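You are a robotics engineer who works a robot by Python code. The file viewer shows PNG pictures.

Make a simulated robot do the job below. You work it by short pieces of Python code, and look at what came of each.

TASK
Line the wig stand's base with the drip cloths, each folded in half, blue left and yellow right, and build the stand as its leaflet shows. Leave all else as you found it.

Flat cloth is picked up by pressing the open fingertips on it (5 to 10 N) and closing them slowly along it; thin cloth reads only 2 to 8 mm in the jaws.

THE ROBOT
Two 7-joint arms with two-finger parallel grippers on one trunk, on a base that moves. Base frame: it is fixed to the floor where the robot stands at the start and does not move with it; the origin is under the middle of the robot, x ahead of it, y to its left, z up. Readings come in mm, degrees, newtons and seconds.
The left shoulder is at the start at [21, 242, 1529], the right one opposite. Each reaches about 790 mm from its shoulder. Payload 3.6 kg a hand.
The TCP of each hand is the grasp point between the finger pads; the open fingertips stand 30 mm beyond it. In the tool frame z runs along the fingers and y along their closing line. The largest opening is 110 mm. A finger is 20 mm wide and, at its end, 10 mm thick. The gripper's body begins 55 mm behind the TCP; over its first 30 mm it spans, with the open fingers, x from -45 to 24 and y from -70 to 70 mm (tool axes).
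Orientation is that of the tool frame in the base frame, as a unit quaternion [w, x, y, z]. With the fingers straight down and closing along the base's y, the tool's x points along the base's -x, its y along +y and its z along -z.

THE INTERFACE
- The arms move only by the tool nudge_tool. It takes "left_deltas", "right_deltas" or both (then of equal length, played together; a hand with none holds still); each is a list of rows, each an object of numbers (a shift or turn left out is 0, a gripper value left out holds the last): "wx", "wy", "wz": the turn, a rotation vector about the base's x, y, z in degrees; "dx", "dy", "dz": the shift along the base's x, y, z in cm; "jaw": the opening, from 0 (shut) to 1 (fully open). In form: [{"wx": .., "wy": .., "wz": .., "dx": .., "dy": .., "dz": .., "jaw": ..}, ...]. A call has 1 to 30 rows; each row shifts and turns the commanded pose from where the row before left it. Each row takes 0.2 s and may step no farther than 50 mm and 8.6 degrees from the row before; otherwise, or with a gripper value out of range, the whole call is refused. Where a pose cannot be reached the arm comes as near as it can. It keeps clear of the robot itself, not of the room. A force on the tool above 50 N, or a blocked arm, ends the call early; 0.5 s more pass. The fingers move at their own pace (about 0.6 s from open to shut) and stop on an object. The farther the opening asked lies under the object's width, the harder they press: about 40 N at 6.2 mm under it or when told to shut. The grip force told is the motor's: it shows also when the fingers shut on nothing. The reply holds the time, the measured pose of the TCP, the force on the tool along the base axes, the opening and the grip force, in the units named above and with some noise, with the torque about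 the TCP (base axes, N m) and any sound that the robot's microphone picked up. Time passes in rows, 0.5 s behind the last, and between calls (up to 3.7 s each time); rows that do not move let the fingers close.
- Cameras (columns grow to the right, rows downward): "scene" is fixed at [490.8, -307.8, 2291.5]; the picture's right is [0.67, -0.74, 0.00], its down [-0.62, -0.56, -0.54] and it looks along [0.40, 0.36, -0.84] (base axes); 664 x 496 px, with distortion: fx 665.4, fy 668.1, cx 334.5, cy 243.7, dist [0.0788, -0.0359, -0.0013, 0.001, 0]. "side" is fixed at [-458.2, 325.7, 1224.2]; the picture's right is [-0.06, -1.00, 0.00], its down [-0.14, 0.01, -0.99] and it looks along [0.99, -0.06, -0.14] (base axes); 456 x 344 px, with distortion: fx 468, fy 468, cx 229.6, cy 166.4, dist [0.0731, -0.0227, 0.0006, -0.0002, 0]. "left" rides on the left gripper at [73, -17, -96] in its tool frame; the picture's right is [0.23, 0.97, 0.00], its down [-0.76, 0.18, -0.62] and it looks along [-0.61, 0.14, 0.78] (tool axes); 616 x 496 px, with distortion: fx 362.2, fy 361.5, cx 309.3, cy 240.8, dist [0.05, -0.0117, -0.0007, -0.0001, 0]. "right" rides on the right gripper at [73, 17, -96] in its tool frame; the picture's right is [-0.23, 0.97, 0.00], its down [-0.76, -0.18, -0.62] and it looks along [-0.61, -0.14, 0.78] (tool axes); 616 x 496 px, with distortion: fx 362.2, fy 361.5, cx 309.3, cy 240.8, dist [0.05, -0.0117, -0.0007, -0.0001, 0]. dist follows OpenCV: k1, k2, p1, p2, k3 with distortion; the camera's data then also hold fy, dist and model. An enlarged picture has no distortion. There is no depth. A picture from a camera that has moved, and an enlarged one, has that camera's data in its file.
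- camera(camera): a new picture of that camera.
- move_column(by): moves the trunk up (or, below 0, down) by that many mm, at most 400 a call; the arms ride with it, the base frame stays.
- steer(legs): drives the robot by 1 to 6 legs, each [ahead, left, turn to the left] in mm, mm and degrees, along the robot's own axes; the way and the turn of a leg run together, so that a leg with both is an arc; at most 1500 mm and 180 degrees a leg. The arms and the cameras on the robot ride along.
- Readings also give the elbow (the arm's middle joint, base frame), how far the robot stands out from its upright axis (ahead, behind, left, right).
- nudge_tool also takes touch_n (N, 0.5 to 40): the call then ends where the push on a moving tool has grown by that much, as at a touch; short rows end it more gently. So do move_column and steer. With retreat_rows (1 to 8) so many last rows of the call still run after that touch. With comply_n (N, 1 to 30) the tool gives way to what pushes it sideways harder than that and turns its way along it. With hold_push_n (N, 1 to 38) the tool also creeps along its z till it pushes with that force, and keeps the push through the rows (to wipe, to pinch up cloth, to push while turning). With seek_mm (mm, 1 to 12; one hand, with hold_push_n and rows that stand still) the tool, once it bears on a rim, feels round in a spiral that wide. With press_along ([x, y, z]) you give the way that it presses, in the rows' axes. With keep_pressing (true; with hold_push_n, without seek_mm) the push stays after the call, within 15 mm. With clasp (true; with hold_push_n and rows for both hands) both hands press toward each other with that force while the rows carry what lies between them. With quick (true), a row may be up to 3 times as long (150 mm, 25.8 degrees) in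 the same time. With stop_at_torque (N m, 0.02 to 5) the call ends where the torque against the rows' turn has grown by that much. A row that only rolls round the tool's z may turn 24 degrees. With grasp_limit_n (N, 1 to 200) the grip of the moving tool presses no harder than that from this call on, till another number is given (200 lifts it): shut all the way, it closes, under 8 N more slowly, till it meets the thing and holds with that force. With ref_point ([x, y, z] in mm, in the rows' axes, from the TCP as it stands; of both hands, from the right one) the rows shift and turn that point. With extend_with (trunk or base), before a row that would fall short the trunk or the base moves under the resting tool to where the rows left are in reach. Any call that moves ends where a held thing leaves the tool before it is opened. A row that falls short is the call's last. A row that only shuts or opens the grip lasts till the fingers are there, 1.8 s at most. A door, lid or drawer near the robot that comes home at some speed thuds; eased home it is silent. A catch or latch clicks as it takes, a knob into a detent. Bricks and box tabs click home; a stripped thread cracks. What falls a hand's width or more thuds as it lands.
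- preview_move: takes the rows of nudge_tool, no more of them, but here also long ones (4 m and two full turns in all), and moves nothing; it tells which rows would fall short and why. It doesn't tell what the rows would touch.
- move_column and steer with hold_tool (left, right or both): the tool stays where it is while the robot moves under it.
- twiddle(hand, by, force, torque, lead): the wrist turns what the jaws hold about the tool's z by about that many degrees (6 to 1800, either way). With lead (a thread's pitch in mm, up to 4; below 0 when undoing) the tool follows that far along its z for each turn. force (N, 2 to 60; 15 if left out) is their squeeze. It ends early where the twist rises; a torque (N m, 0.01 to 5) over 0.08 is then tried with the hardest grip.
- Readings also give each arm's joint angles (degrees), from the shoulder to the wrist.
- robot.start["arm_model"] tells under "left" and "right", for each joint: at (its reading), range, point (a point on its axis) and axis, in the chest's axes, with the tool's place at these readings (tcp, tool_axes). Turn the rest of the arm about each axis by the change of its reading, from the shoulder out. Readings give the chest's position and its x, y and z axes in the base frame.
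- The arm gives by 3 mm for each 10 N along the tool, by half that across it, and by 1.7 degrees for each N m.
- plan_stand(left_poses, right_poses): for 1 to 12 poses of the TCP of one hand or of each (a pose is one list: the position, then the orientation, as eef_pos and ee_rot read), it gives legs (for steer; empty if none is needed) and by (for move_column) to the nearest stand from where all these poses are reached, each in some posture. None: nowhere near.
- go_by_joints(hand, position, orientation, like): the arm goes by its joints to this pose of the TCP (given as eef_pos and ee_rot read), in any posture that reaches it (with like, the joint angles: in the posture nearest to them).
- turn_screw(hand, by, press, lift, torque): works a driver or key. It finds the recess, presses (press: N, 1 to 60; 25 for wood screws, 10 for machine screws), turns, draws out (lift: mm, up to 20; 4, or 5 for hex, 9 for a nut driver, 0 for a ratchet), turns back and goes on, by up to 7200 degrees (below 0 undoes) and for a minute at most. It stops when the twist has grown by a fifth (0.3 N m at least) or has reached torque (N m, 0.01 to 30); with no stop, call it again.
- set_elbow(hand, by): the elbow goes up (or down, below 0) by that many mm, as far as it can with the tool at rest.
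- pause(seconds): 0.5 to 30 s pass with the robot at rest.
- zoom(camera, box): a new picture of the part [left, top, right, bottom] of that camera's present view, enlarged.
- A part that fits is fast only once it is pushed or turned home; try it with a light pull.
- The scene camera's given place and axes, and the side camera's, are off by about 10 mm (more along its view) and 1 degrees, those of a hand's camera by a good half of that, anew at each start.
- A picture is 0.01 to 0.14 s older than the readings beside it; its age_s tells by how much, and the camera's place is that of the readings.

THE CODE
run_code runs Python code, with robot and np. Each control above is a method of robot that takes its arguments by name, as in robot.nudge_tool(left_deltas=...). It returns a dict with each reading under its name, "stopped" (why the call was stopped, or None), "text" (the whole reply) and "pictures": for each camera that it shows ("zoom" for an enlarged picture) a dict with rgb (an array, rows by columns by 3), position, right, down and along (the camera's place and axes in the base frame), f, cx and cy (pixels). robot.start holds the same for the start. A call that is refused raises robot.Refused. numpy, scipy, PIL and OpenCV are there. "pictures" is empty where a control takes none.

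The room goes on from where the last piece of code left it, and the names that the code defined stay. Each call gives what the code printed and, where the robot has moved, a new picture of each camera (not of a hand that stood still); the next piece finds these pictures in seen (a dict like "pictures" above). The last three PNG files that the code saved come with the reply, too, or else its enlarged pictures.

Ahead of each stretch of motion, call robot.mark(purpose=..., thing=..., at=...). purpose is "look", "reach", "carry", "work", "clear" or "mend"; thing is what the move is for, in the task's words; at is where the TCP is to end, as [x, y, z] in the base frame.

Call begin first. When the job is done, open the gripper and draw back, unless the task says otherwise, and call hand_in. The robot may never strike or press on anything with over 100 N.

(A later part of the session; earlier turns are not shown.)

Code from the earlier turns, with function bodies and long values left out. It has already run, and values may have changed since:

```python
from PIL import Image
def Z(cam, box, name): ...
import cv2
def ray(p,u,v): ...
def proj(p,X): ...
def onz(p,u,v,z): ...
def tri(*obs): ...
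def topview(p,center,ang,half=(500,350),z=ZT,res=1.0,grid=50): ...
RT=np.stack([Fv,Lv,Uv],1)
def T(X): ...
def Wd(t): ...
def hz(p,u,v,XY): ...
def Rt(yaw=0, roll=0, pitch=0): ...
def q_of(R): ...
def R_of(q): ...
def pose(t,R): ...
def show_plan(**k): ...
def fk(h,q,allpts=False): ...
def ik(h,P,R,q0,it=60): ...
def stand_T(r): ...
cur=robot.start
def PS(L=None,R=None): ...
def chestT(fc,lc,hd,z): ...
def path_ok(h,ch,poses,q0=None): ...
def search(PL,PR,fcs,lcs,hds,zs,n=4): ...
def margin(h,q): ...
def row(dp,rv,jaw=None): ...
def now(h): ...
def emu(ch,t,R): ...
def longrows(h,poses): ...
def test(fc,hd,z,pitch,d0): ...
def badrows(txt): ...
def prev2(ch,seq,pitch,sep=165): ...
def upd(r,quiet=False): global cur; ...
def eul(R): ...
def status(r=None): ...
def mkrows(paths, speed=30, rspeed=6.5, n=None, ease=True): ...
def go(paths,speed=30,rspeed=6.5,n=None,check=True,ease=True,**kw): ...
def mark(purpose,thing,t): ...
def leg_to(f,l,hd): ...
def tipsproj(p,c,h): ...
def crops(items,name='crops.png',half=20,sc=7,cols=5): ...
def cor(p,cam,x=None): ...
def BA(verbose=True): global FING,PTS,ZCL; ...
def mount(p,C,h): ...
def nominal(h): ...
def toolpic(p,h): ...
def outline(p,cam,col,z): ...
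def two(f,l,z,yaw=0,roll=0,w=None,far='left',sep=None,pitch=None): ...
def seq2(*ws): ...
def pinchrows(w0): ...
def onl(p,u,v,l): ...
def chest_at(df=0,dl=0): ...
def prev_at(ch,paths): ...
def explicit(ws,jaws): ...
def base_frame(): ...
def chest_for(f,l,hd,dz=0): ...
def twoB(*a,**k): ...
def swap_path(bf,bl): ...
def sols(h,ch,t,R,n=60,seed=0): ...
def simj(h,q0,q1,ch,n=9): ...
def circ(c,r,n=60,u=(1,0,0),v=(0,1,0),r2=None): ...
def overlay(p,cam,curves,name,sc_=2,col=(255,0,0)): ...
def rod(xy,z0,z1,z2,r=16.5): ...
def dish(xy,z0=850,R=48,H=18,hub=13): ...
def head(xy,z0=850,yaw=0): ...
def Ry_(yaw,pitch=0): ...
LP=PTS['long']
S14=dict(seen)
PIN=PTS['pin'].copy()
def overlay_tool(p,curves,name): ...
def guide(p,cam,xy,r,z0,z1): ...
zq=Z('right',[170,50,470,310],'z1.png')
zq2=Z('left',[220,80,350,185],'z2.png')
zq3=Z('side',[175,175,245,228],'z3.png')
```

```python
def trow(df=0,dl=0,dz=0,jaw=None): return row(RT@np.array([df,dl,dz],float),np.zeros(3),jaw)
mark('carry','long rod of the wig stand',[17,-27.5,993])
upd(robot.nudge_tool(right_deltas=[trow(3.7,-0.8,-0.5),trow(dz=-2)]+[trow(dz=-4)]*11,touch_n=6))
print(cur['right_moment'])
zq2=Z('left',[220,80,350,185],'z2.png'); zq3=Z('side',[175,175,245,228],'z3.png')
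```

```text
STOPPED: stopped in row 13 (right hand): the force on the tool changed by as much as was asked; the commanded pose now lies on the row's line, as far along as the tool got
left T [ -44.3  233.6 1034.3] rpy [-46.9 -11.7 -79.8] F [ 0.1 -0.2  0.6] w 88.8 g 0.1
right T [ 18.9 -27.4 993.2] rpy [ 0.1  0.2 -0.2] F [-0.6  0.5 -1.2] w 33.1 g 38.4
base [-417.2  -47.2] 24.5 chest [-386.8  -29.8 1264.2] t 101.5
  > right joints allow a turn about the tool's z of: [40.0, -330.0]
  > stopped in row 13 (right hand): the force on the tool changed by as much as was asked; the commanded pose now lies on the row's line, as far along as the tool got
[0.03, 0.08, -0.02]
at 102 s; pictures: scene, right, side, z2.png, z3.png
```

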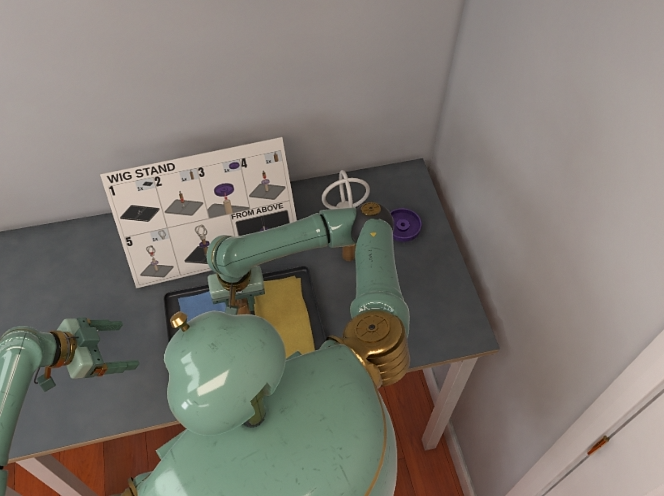

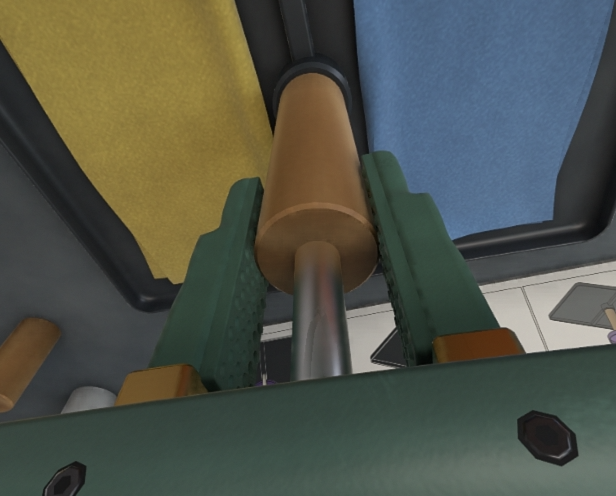

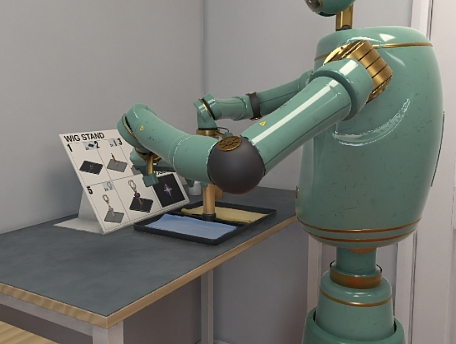

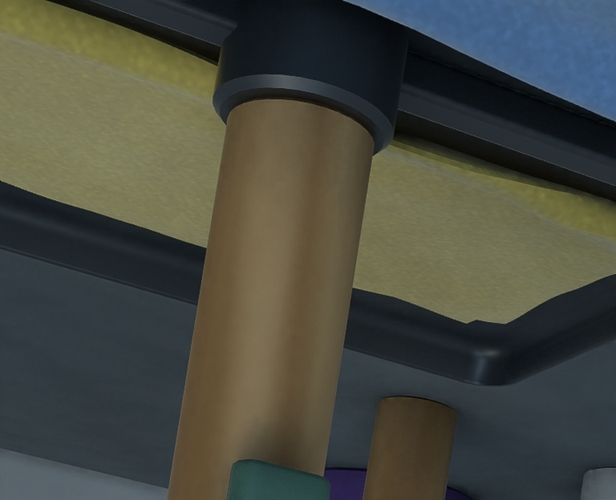

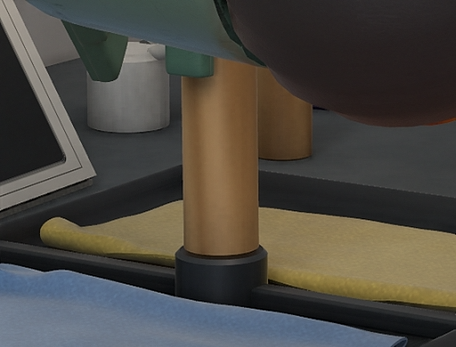

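```python
za_=Z('side',[196,203,222,223],'z1.png')
mark('work','long rod of the wig stand',[18,-27.5,991])
r=upd(robot.nudge_tool(right_deltas=[trow()]*7,hold_push_n=30))
zb_=Z('side',[196,203,222,223],'z2.png'); zq2=Z('left',[220,80,350,185],'z3.png')
```

```text
left T [ -45.7  233.6 1036.3] rpy [-46.9 -11.6 -79.9] F [-0.3  0.1 -0.2] w 88.8 g 0.2
right T [ 18.6 -26.8 992.2] rpy [-0.1 -0.1 -0.1] F [-2.5 -1.8 27.7] w 33.1 g 39.0
base [-417.2  -47.2] 24.5 chest [-388.3  -30.1 1264.4] t 103.2
  > right joints allow a turn about the tool's z of: [40.0, -320.0]
at 103 s; pictures: scene, side, z1.png, z2.png, z3.png
```

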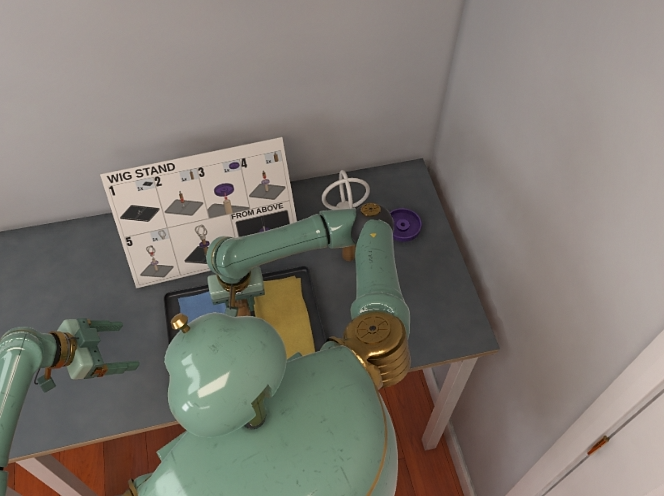

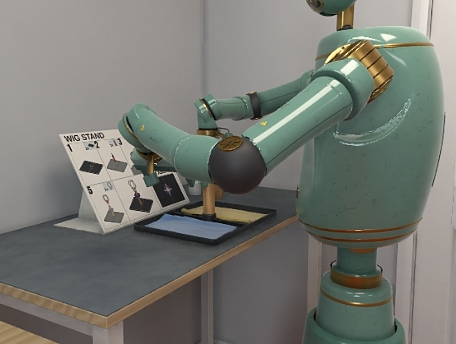

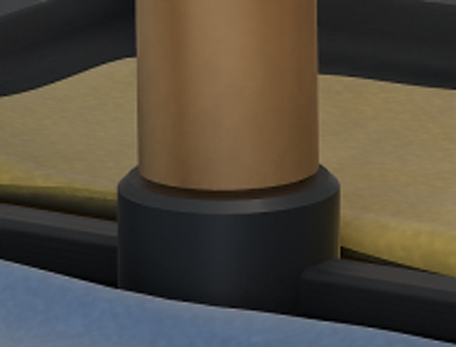

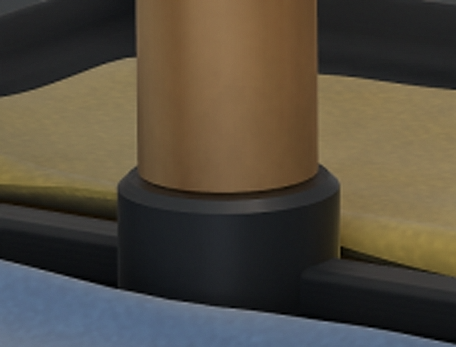

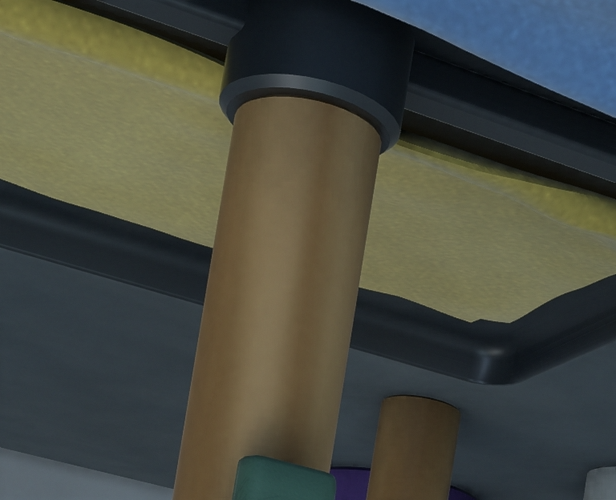

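```python
upd(robot.pause(seconds=0.5))
fz=cur['right_wrist_force'][2]
up=max(fz,0)*0.3+2.5
r=upd(robot.nudge_tool(right_deltas=[trow(dz=up/2)]*2+[trow()]*3))
zb_=Z('side',[196,203,222,223],'z2.png')
```

```text
left T [ -45.7  233.7 1036.4] rpy [-46.9 -11.6 -79.9] F [-0.1  0.   0.4] w 88.8 g 0.0
right T [ 18.7 -26.7 992.2] rpy [-0.1 -0.1 -0.1] F [-2.7 -1.3 27.7] w 33.1 g 39.1
base [-417.2  -47.2] 24.5 chest [-388.2  -30.  1264.4] t 103.7
left T [ -44.2  233.8 1035.3] rpy [-46.9 -11.6 -79.9] F [ 0.3 -0.5  0.2] w 88.8 g 0.1
right T [ 17.6 -27.3 992.9] rpy [ 0.3  0.1 -0.2] F [-0.1  1.5  3.5] w 33.1 g 38.5
base [-417.1  -47.2] 24.5 chest [-386.4  -29.5 1263.9] t 104.7
  > right joints allow a turn about the tool's z of: [40.0, -330.0]
at 105 s; pictures: scene, side, z2.png
```

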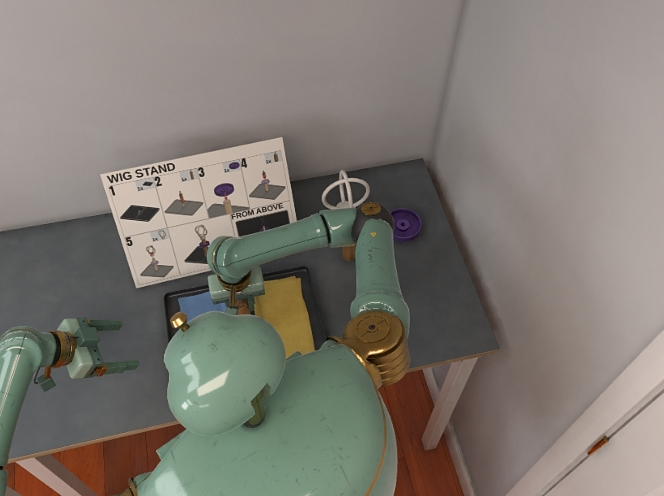

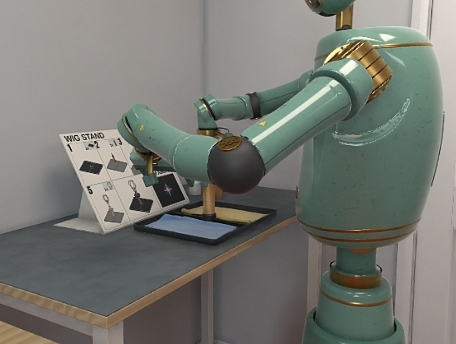

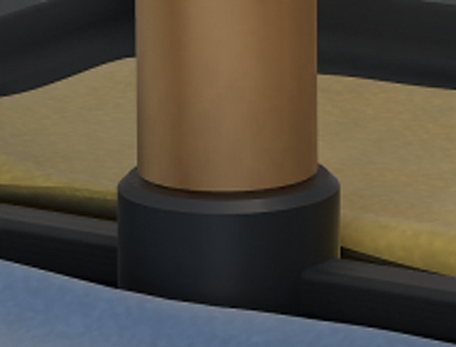

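```python
r=upd(robot.nudge_tool(right_deltas=[trow(dz=2.3)]*2+[trow()]*3))
zb_=Z('side',[196,203,222,223],'z2.png')
```

```text
left T [ -44.   233.8 1035. ] rpy [-46.9 -11.6 -79.9] F [-1.1 -0.  -0.8] w 88.8 g 0.1
right T [ 18.6 -27.4 995.6] rpy [ 0.4  0.3 -0.2] F [-0.5  2.  -1.4] w 33.1 g 38.7
base [-417.2  -47.2] 24.5 chest [-386.2  -29.4 1263.9] t 105.8
  > right joints allow a turn about the tool's z of: [40.0, -330.0]
at 106 s; pictures: scene, right, side, z2.png
```

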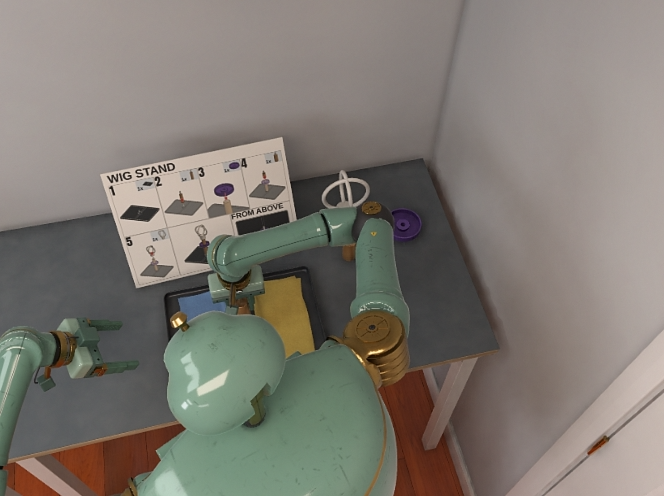

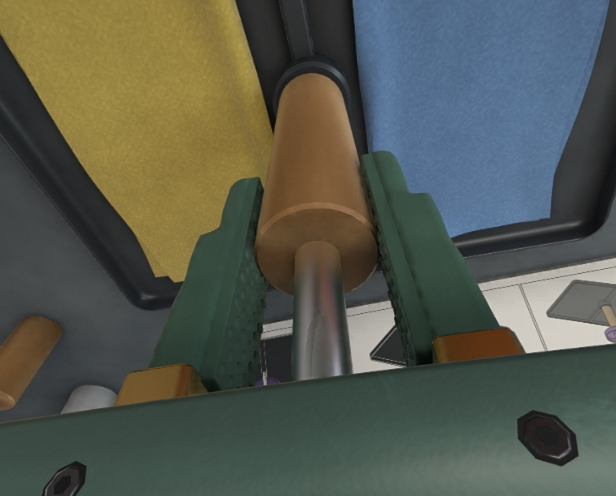

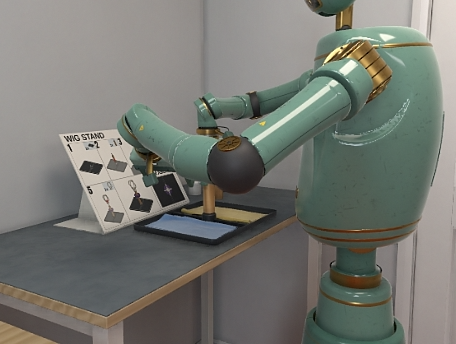

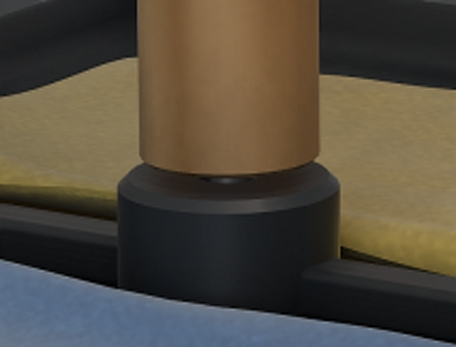

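```python
mark('work','long rod of the wig stand',[18,-27.5,991])
upd(robot.nudge_tool(right_deltas=[trow(0,0.3,8),trow(dz=15),trow(dz=10)]),True); print(T(now('right')[0]),cur['right_wrist_force'])
upd(robot.nudge_tool(right_deltas=[trow(dz=-5)]*6+[trow(dz=-2)]*5,touch_n=3))
upd(robot.nudge_tool(right_deltas=[trow()]*7,hold_push_n=38))
upd(robot.nudge_tool(right_deltas=[trow(dz=-2),trow(dz=-2),trow(),trow()]))
zb_=Z('side',[196,203,222,223],'z2.png')
```

```text
[  18.6  -27.1 1028.7] [0.1, 0.3, -2.0]
STOPPED: stopped in row 11 (right hand): the force on the tool changed by as much as was asked; the commanded pose now lies on the row's line, as far along as the tool got
left T [ -44.1  233.5 1034.9] rpy [-46.9 -11.5 -79.9] F [-0.  -0.5 -0.2] w 88.8 g 0.1
right T [ 18.6 -27.3 994.2] rpy [-0.1  0.3 -0.2] F [ 0.5 -0.6 -0.9] w 33.1 g 38.8
base [-417.2  -47.2] 24.5 chest [-386.3  -29.7 1263.9] t 109.6
  > right joints allow a turn about the tool's z of: [40.0, -330.0]
  > stopped in row 11 (right hand): the force on the tool changed by as much as was asked; the commanded pose now lies on the row's line, as far along as the tool got
left T [ -45.6  232.8 1035.2] rpy [-46.9 -11.6 -79.9] F [-0.2 -0.1 -0.1] w 88.8 g 0.0
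right T [ 17.7 -26.5 990.9] rpy [-0.   0.   0.1] F [-1.2 -5.2 35.6] w 33.1 g 39.1
base [-417.1  -47.3] 24.5 chest [-389.6  -30.5 1263.9] t 111.2
  > right joints allow a turn about the tool's z of: [40.0, -320.0]
left T [ -45.8  233.2 1035.5] rpy [-46.9 -11.6 -79.9] F [-0.4 -0.5 -0.5] w 88.8 g 0.1
right T [ 17.3 -26.2 986.2] rpy [-0.1 -0.1  0.1] F [-1.6 -3.2 35.7] w 33.1 g 39.2
base [-417.2  -47.2] 24.5 chest [-389.6  -30.3 1263.9] t 112.0
  > right joints allow a turn about the tool's z of: [40.0, -320.0]
at 112 s; pictures: scene, right, side, z2.png
```

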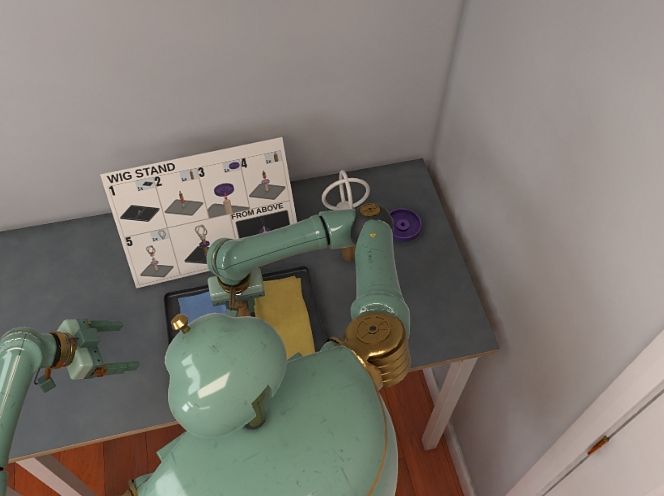

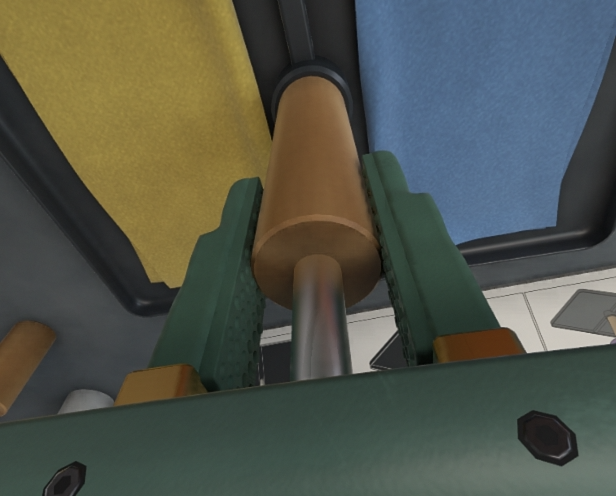

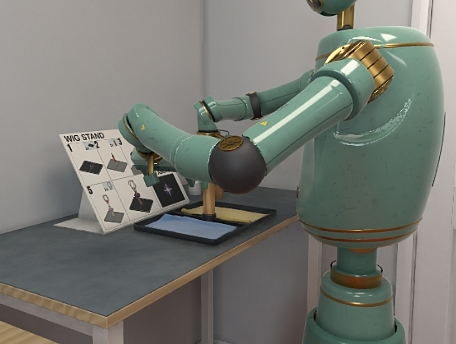

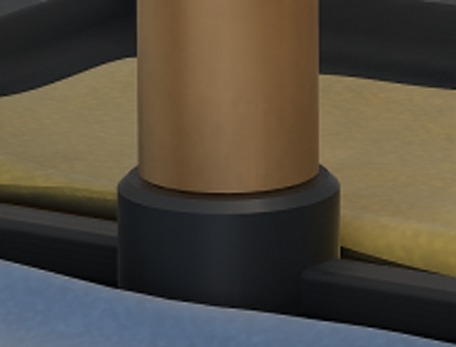

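```python
upd(robot.nudge_tool(right_deltas=[trow(dz=6),trow(dz=6),trow(dz=4),trow(dz=2)]+[trow()]*3))
zb_=Z('side',[196,203,222,223],'z2.png')
```

```text
left T [ -44.6  233.5 1035.5] rpy [-47.  -11.6 -79.9] F [-0.4  0.1  0.1] w 88.8 g 0.2
right T [ 19.1 -26.9 991.2] rpy [ 0.2  0.6 -0.3] F [-0.6  2.1 -0.6] w 32.7 g 38.9
base [-417.2  -47.2] 24.5 chest [-385.2  -31.3 1264.5] t 113.5
  > right joints allow a turn about the tool's z of: [40.0, -330.0]
at 114 s; pictures: scene, right, side, z2.png
```

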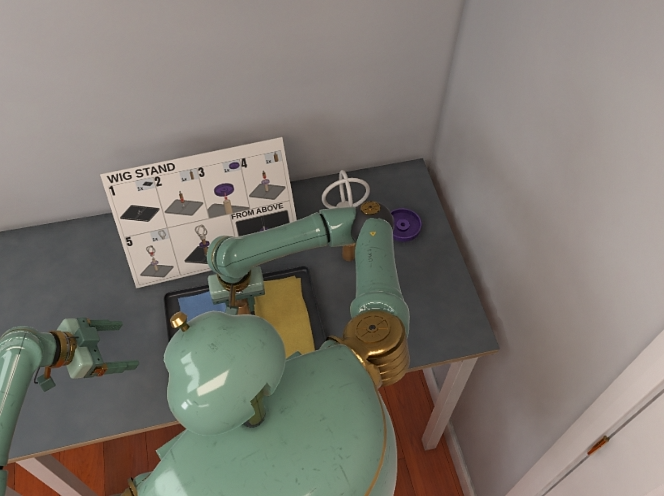

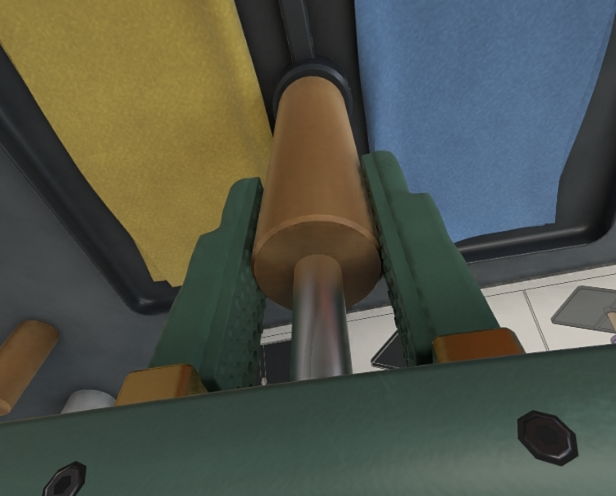

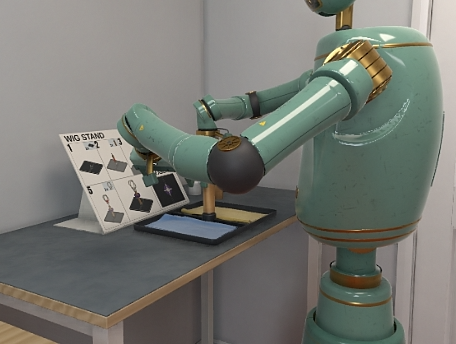

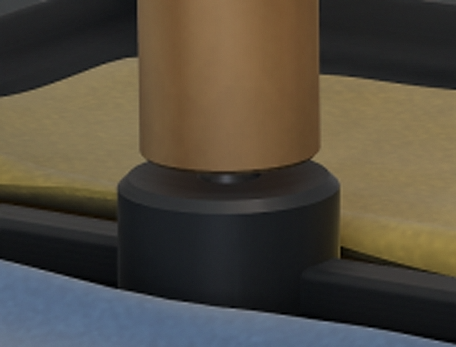

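```python
mark('carry','long rod of the wig stand',[18,-27,987])
upd(robot.nudge_tool(right_deltas=[trow(-0.5,0.3,-4),trow(dz=-3)]))
mark('clear','long rod of the wig stand',[18,-27,1090])
upd(robot.nudge_tool(right_deltas=[trow(jaw=55/110)]+[trow(dz=d) for d in (15,30,32,20,8)]))
zq=Z('right',[220,25,410,200],'z1.png')
overlay(zq,'right',rod(PIN[:2],879.5,998.5,1040.6),'z1.png')
zq2=Z('left',[170,90,370,290],'z2.png'); overlay(zq2,'left',rod(PIN[:2],879.5,998.5,1040.6),'z2.png')
zb_=Z('side',[196,203,222,223],'z3.png')
```

```text
left T [ -45.2  233.8 1035.1] rpy [-47.  -11.6 -79.9] F [-0.2  0.3 -0.1] w 88.8 g 0.0
right T [ 18.8 -27.6 986.8] rpy [-0.   0.  -0.3] F [-0.9 -0.1  8.4] w 32.7 g 38.2
base [-417.2  -47.2] 24.5 chest [-387.1  -29.6 1264.2] t 114.2
  > right joints allow a turn about the tool's z of: [40.0, -330.0]
left T [ -46.1  233.9 1035.9] rpy [-47.  -11.6 -79.8] F [-0.6 -0.4  0.4] w 88.8 g 0.0
right T [  19.6  -26.9 1088.7] rpy [ 0.   0.3 -0.2] F [ 1.  -0.2 -0.1] w 54.9 g 0.0
base [-417.2  -47.2] 24.5 chest [-385.8  -30.9 1264.6] t 117.0
  > right joints allow a turn about the tool's z of: [70.0, -340.0]
at 117 s; pictures: scene, right, side, z1.png, z2.png, z3.png
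```

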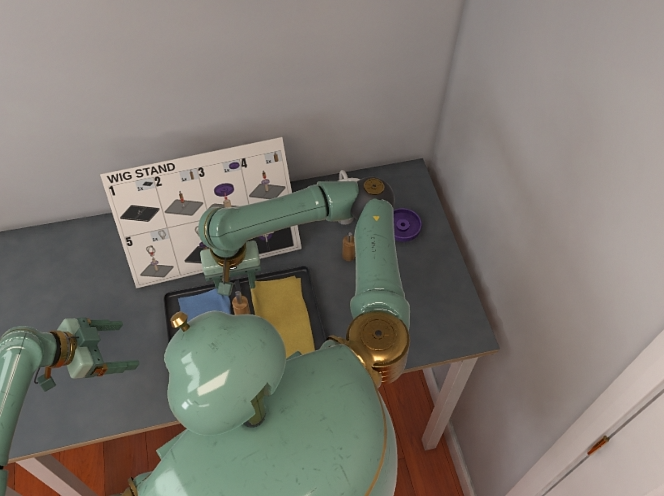

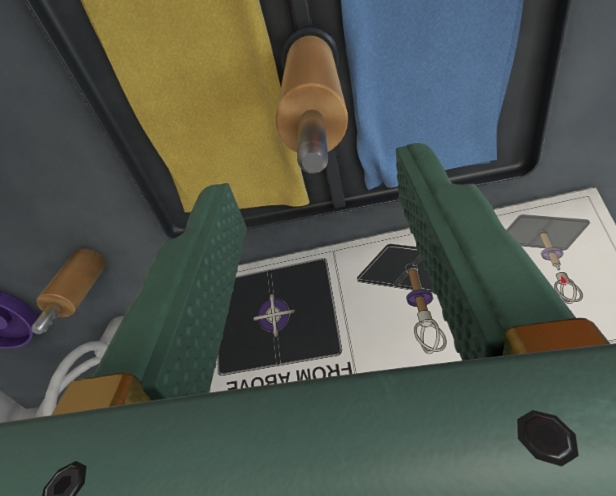

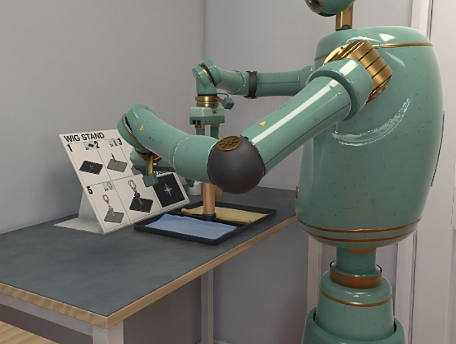

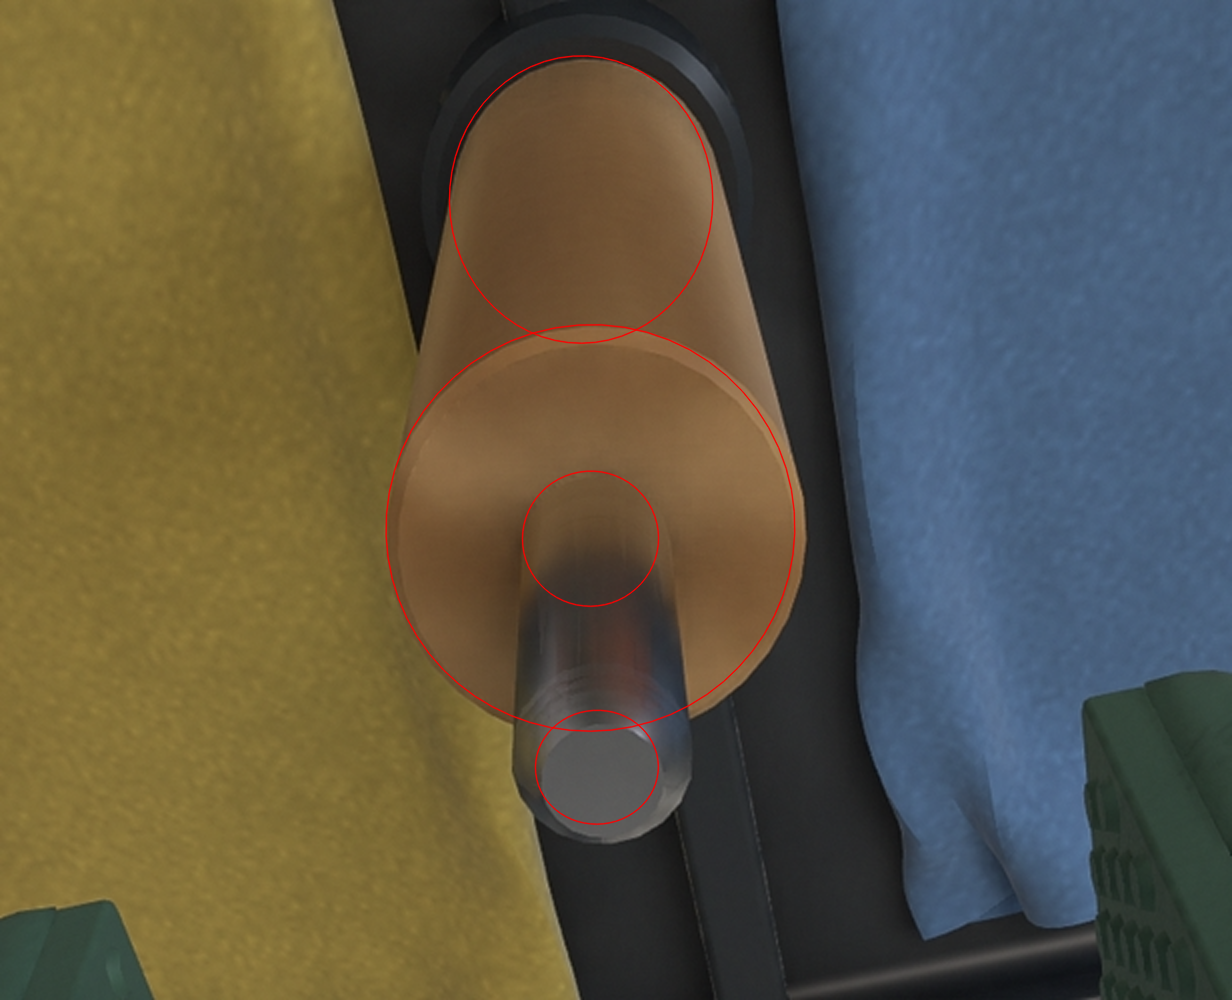

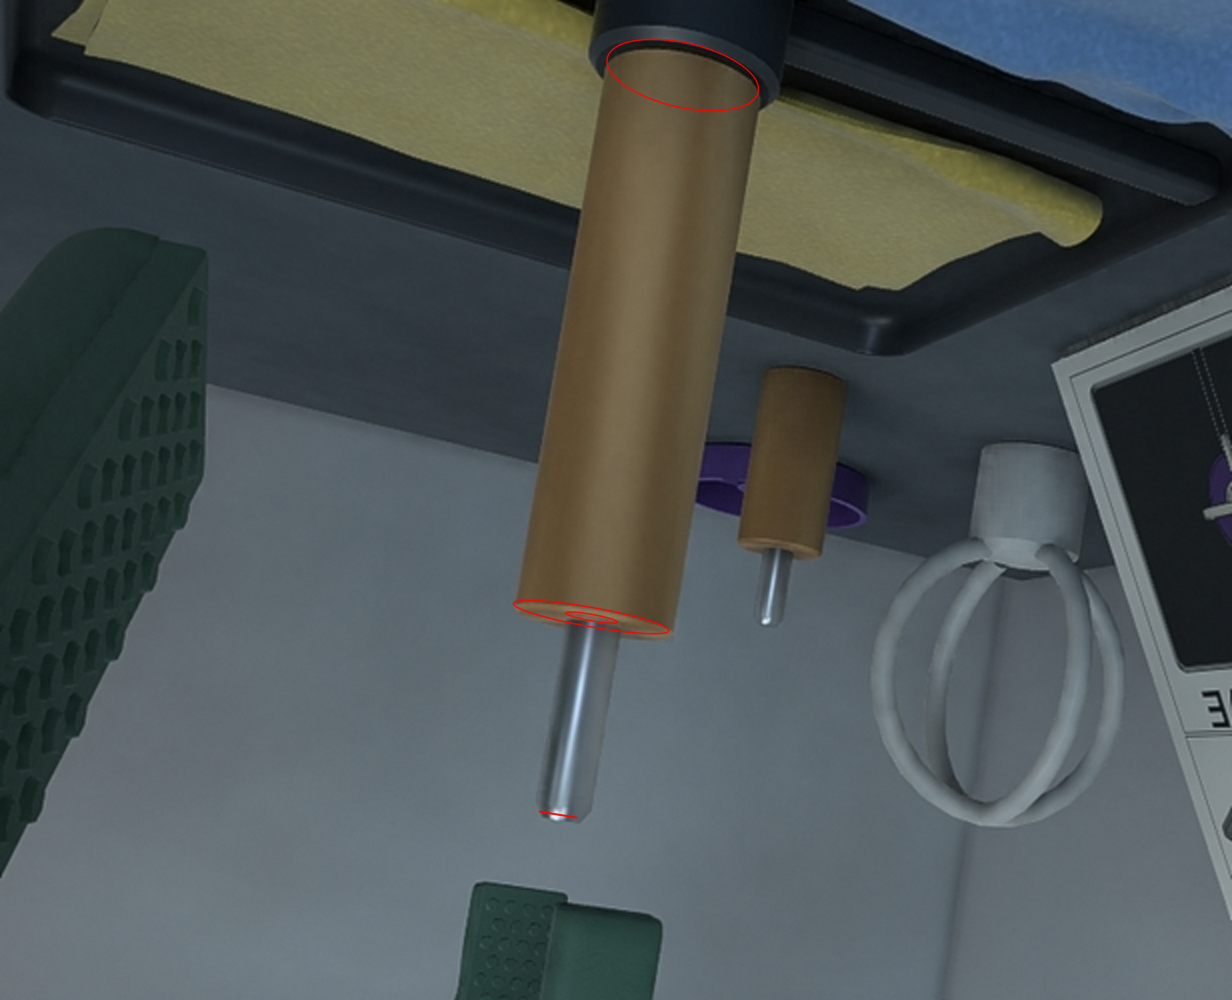

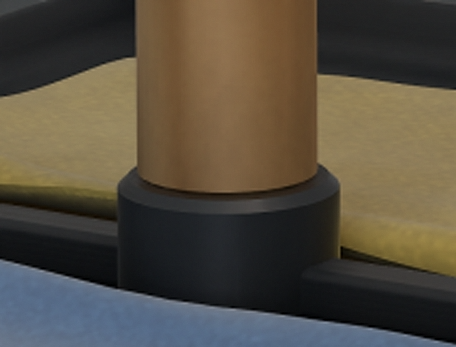

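```python
DP=np.array([227.0,-479.7])
p={'right':[([70,-250,1085],Ry_(8),85),([175,-455,1010],Ry_(17),110),([*DP,930],Ry_(20),110)]}
t=robot.preview_move(**mkrows({'right':p['right']+[([*DP,881],Ry_(20))]},speed=36))['text']; print(t)
if 'every row' in t:
    mark('reach','purple dish of the wig stand',[*DP,930])
    go(p,speed=36); print(T(cur['right_elbow']))
    zq=Z('right',[130,0,500,300],'z1.png'); overlay(zq,'right',dish(DP,849.5,47.5,17,10),'z1.png')
```

```text
every row is in reach
left T [ -46.2  234.  1035.9] rpy [-47.  -11.6 -79.8] F [0.1 0.6 0.2] w 88.8 g 0.0
right T [ 224.4 -479.   931.5] rpy [-0.1  0.  20.1] F [ 0.   0.6 -0.3] w 107.0 g 0.0
base [-417.2  -47.2] 24.5 chest [-385.8  -30.8 1264.2] t 120.9
  > right joints allow a turn about the tool's z of: [170.0, -180.0]
[ -50.5 -461.8 1213.6]
at 121 s; pictures: scene, right, side, z1.png
```

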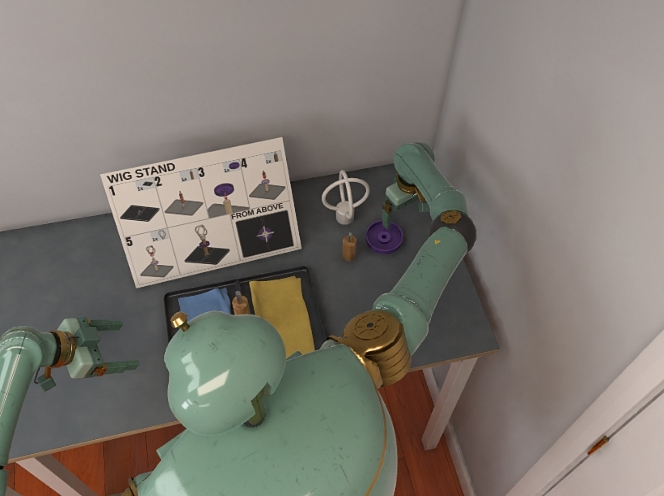

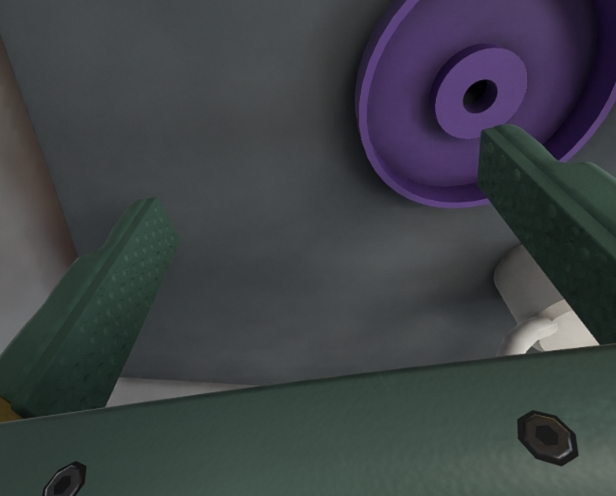

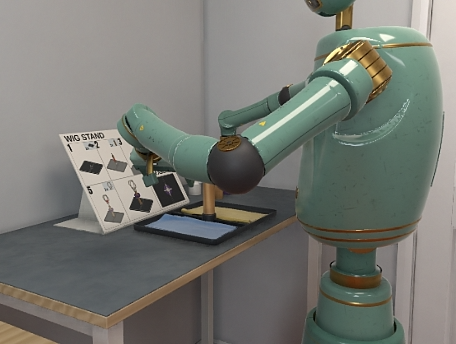

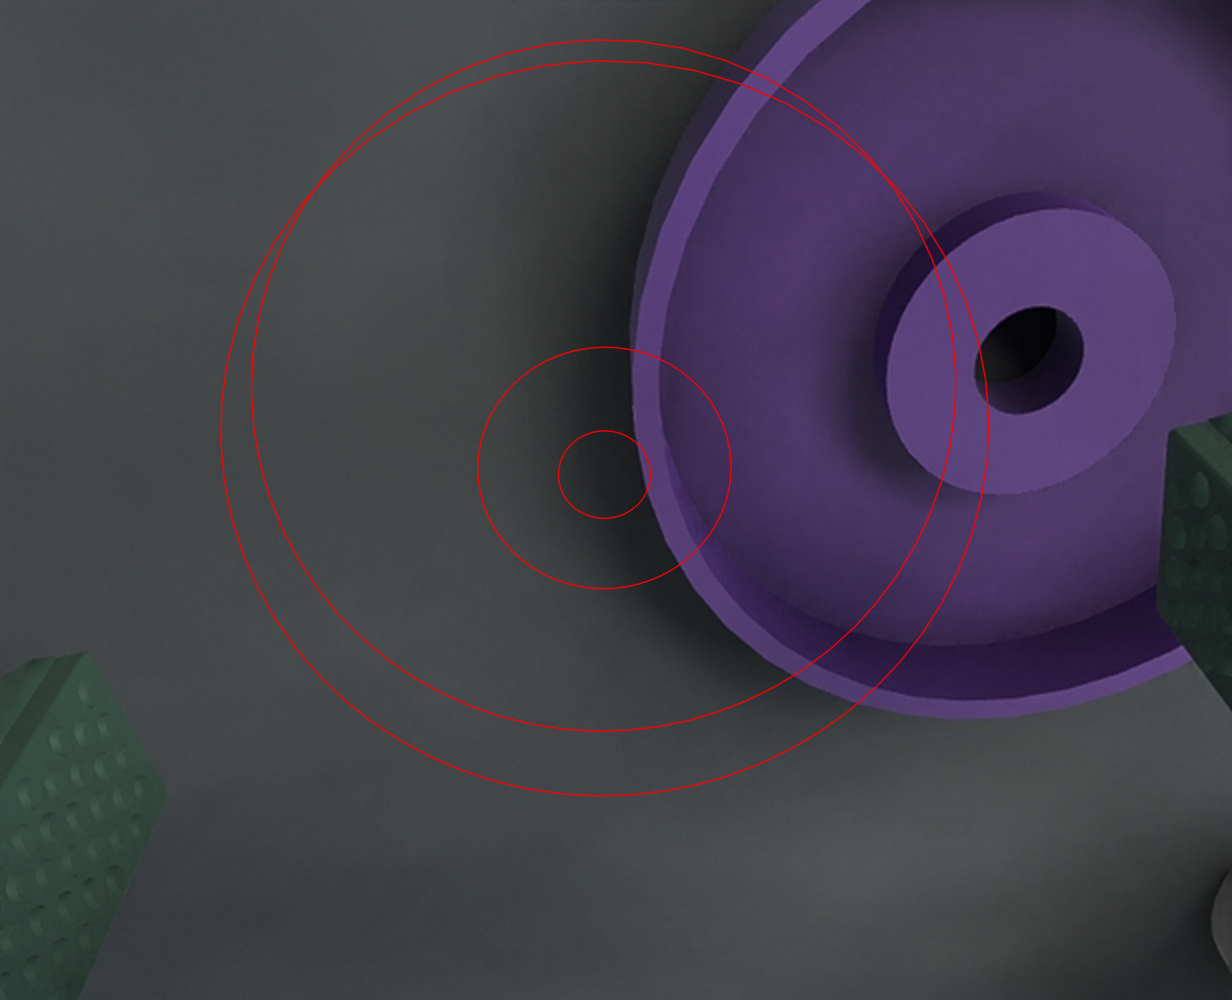

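```python
S15=dict(seen)
print(T(onz(cor(zq,'right'),1029.5/2,360/2,859.5)),T(onz(cor(S15['right'],'right'),480,96,859.5)))
DP=T(onz(cor(zq,'right'),1029.5/2,362/2,859.5))[:2]
zp2=Z("scene",[310,155,470,275],"z2.png")
overlay(zp2,'scene',rod(PTS['short'][:2],849.5,918,948)+dish(DP,849.5,47.5,17,10)+head(PTS['head'][:2]),'z2.png')
zq=Z('right',[316,0,616,242],'z1.png'); overlay(zq,'right',dish(DP,849.5,47.5,17,10),'z1.png')
```

```text
[ 205.3 -429.7  859.5] [ 198.3 -415.5  859.5]
at 121 s; pictures: z2.png, z1.png
```

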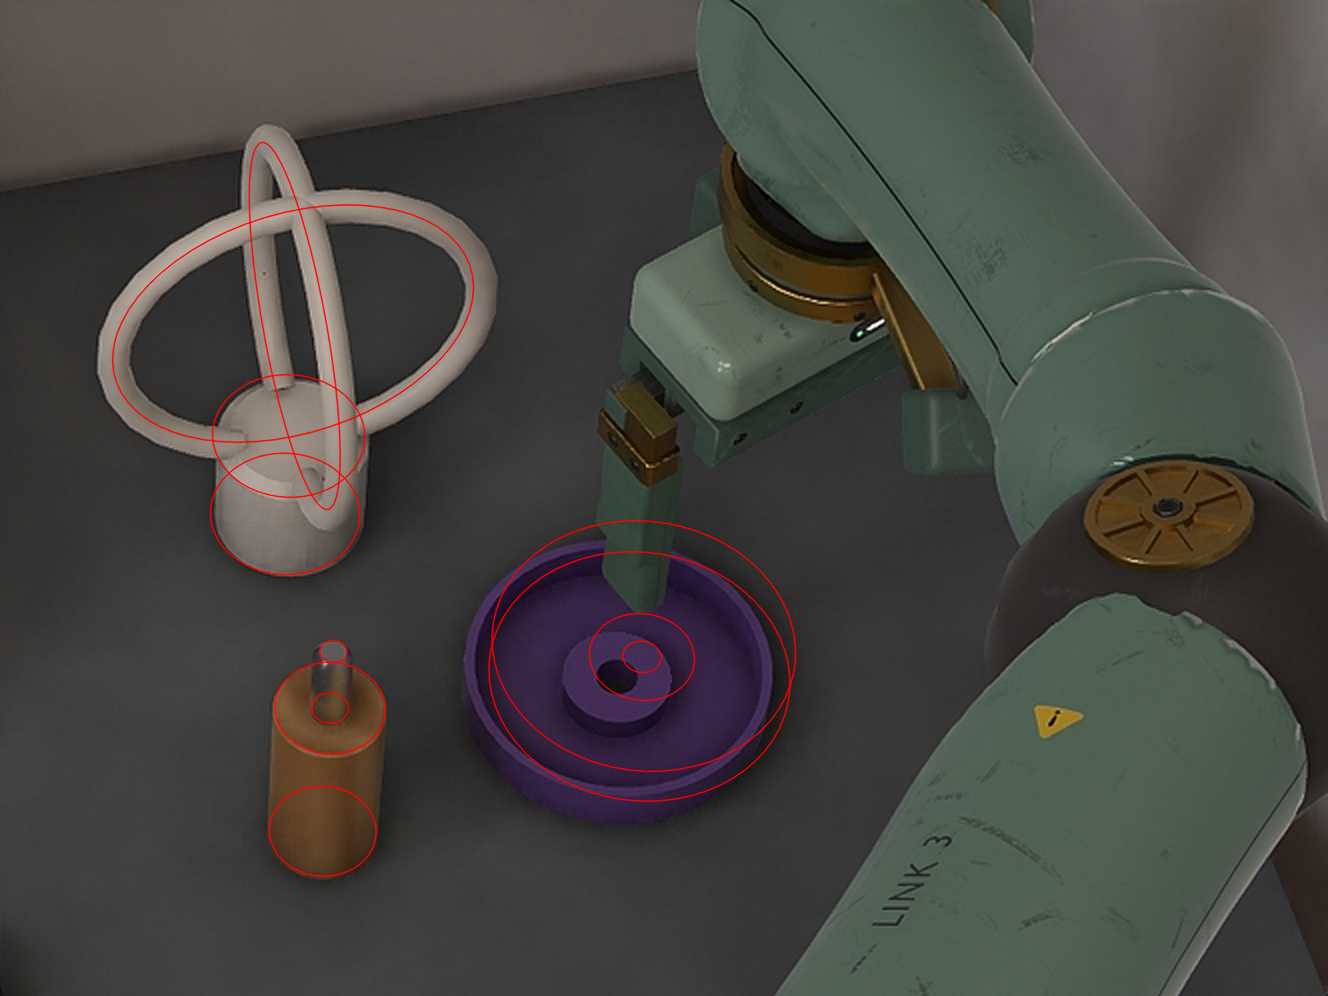

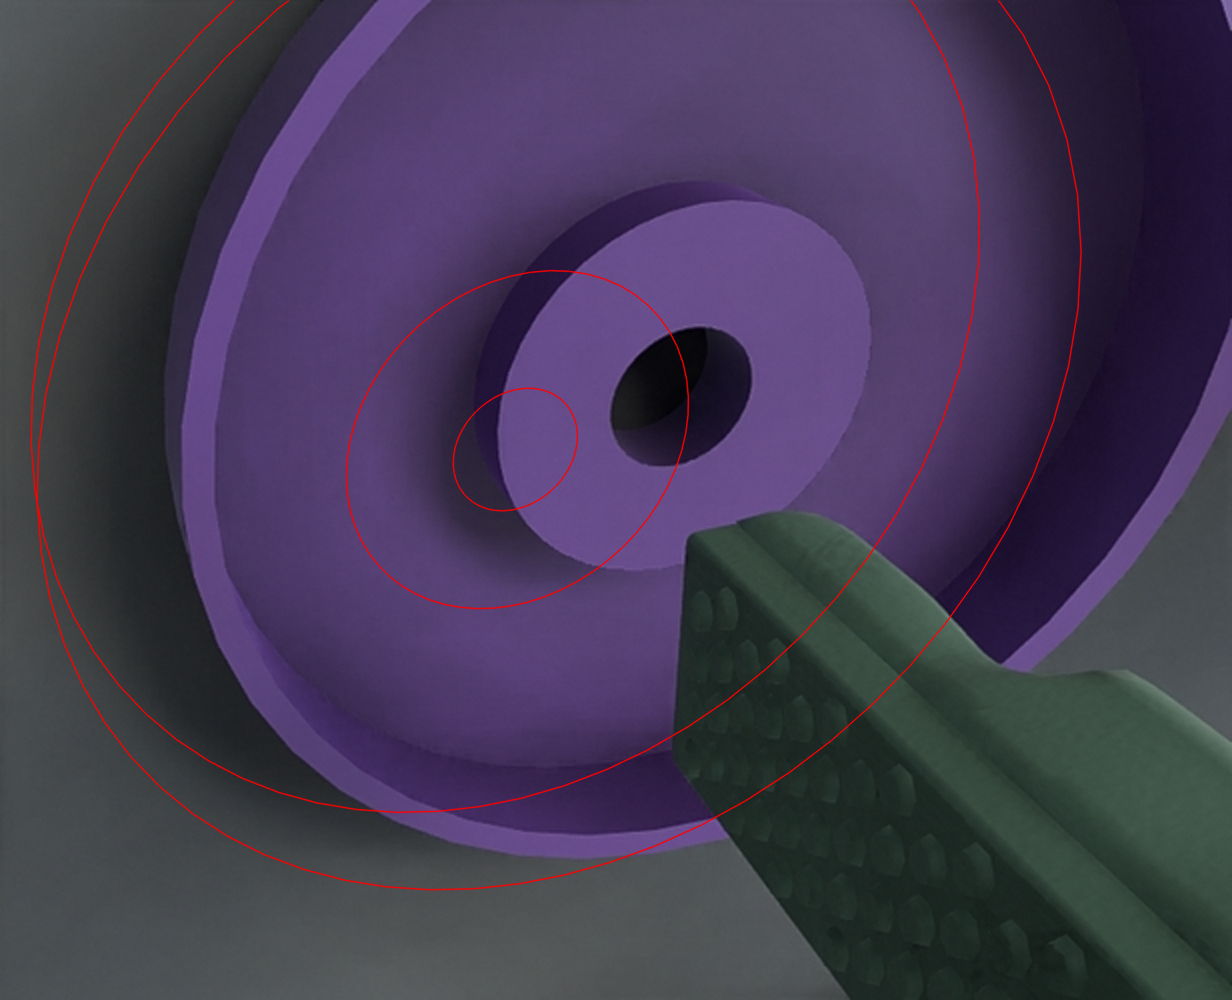

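```python
print(T(onz(cor(zq,'right'),681/2,396.5/2,859.5)))
DP=T(onz(cor(zq,'right'),681/2,398/2,859.5))[:2]
upd(robot.pause(seconds=1.0),True)
zq=Z('right',[316,0,616,242],'z1.png'); overlay(zq,'right',dish(DP,849.5,47.5,17,10),'z1.png')
# clearance of the hand from the head and short rod for each yaw
def handpts(w):
    g=lambda a,b,n: np.linspace(a,b,n)
    P=[(x,y,z) for x in g(-45,24,8) for y in g(-60,60,13) for z in g(-105,-55,4)]
    P+=[(x,s*(w/2+y),z) for s in(-1,1) for x in(-10,10) for y in(0,15) for z in g(-70,30,9)]
    P+=[(x,y,z) for x in g(70,114,4) for y in g(2,44,4) for z in g(-140,-90,3)]
    return np.array(P)
HP=PTS['head']; SP=PTS['short']
obs_head=np.vstack(head(HP[:2])); obs_short=np.vstack([circ([*SP[:2],z],16.7) for z in (860,890,918)]+[circ([*SP[:2],z],6) for z in (933,948)])
from scipy.spatial.distance import cdist
for yaw in range(-60,100,15):
    H=np.vstack([np.array([*DP,z])+handpts(110)@(RT.T@Ry_(yaw)).T for z in (881,920)])
    print(yaw,round(cdist(H,obs_head).min()-5),round(cdist(H,obs_short).min()))
```

```text
[ 198.4 -415.4  859.5]
-60 22 23
-45 17 23
-30 12 31
-15 11 28
0 15 16
15 8 16
30 21 15
45 31 22
60 18 22
75 18 31
90 21 40
at 122 s; pictures: scene, side, z1.png
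```

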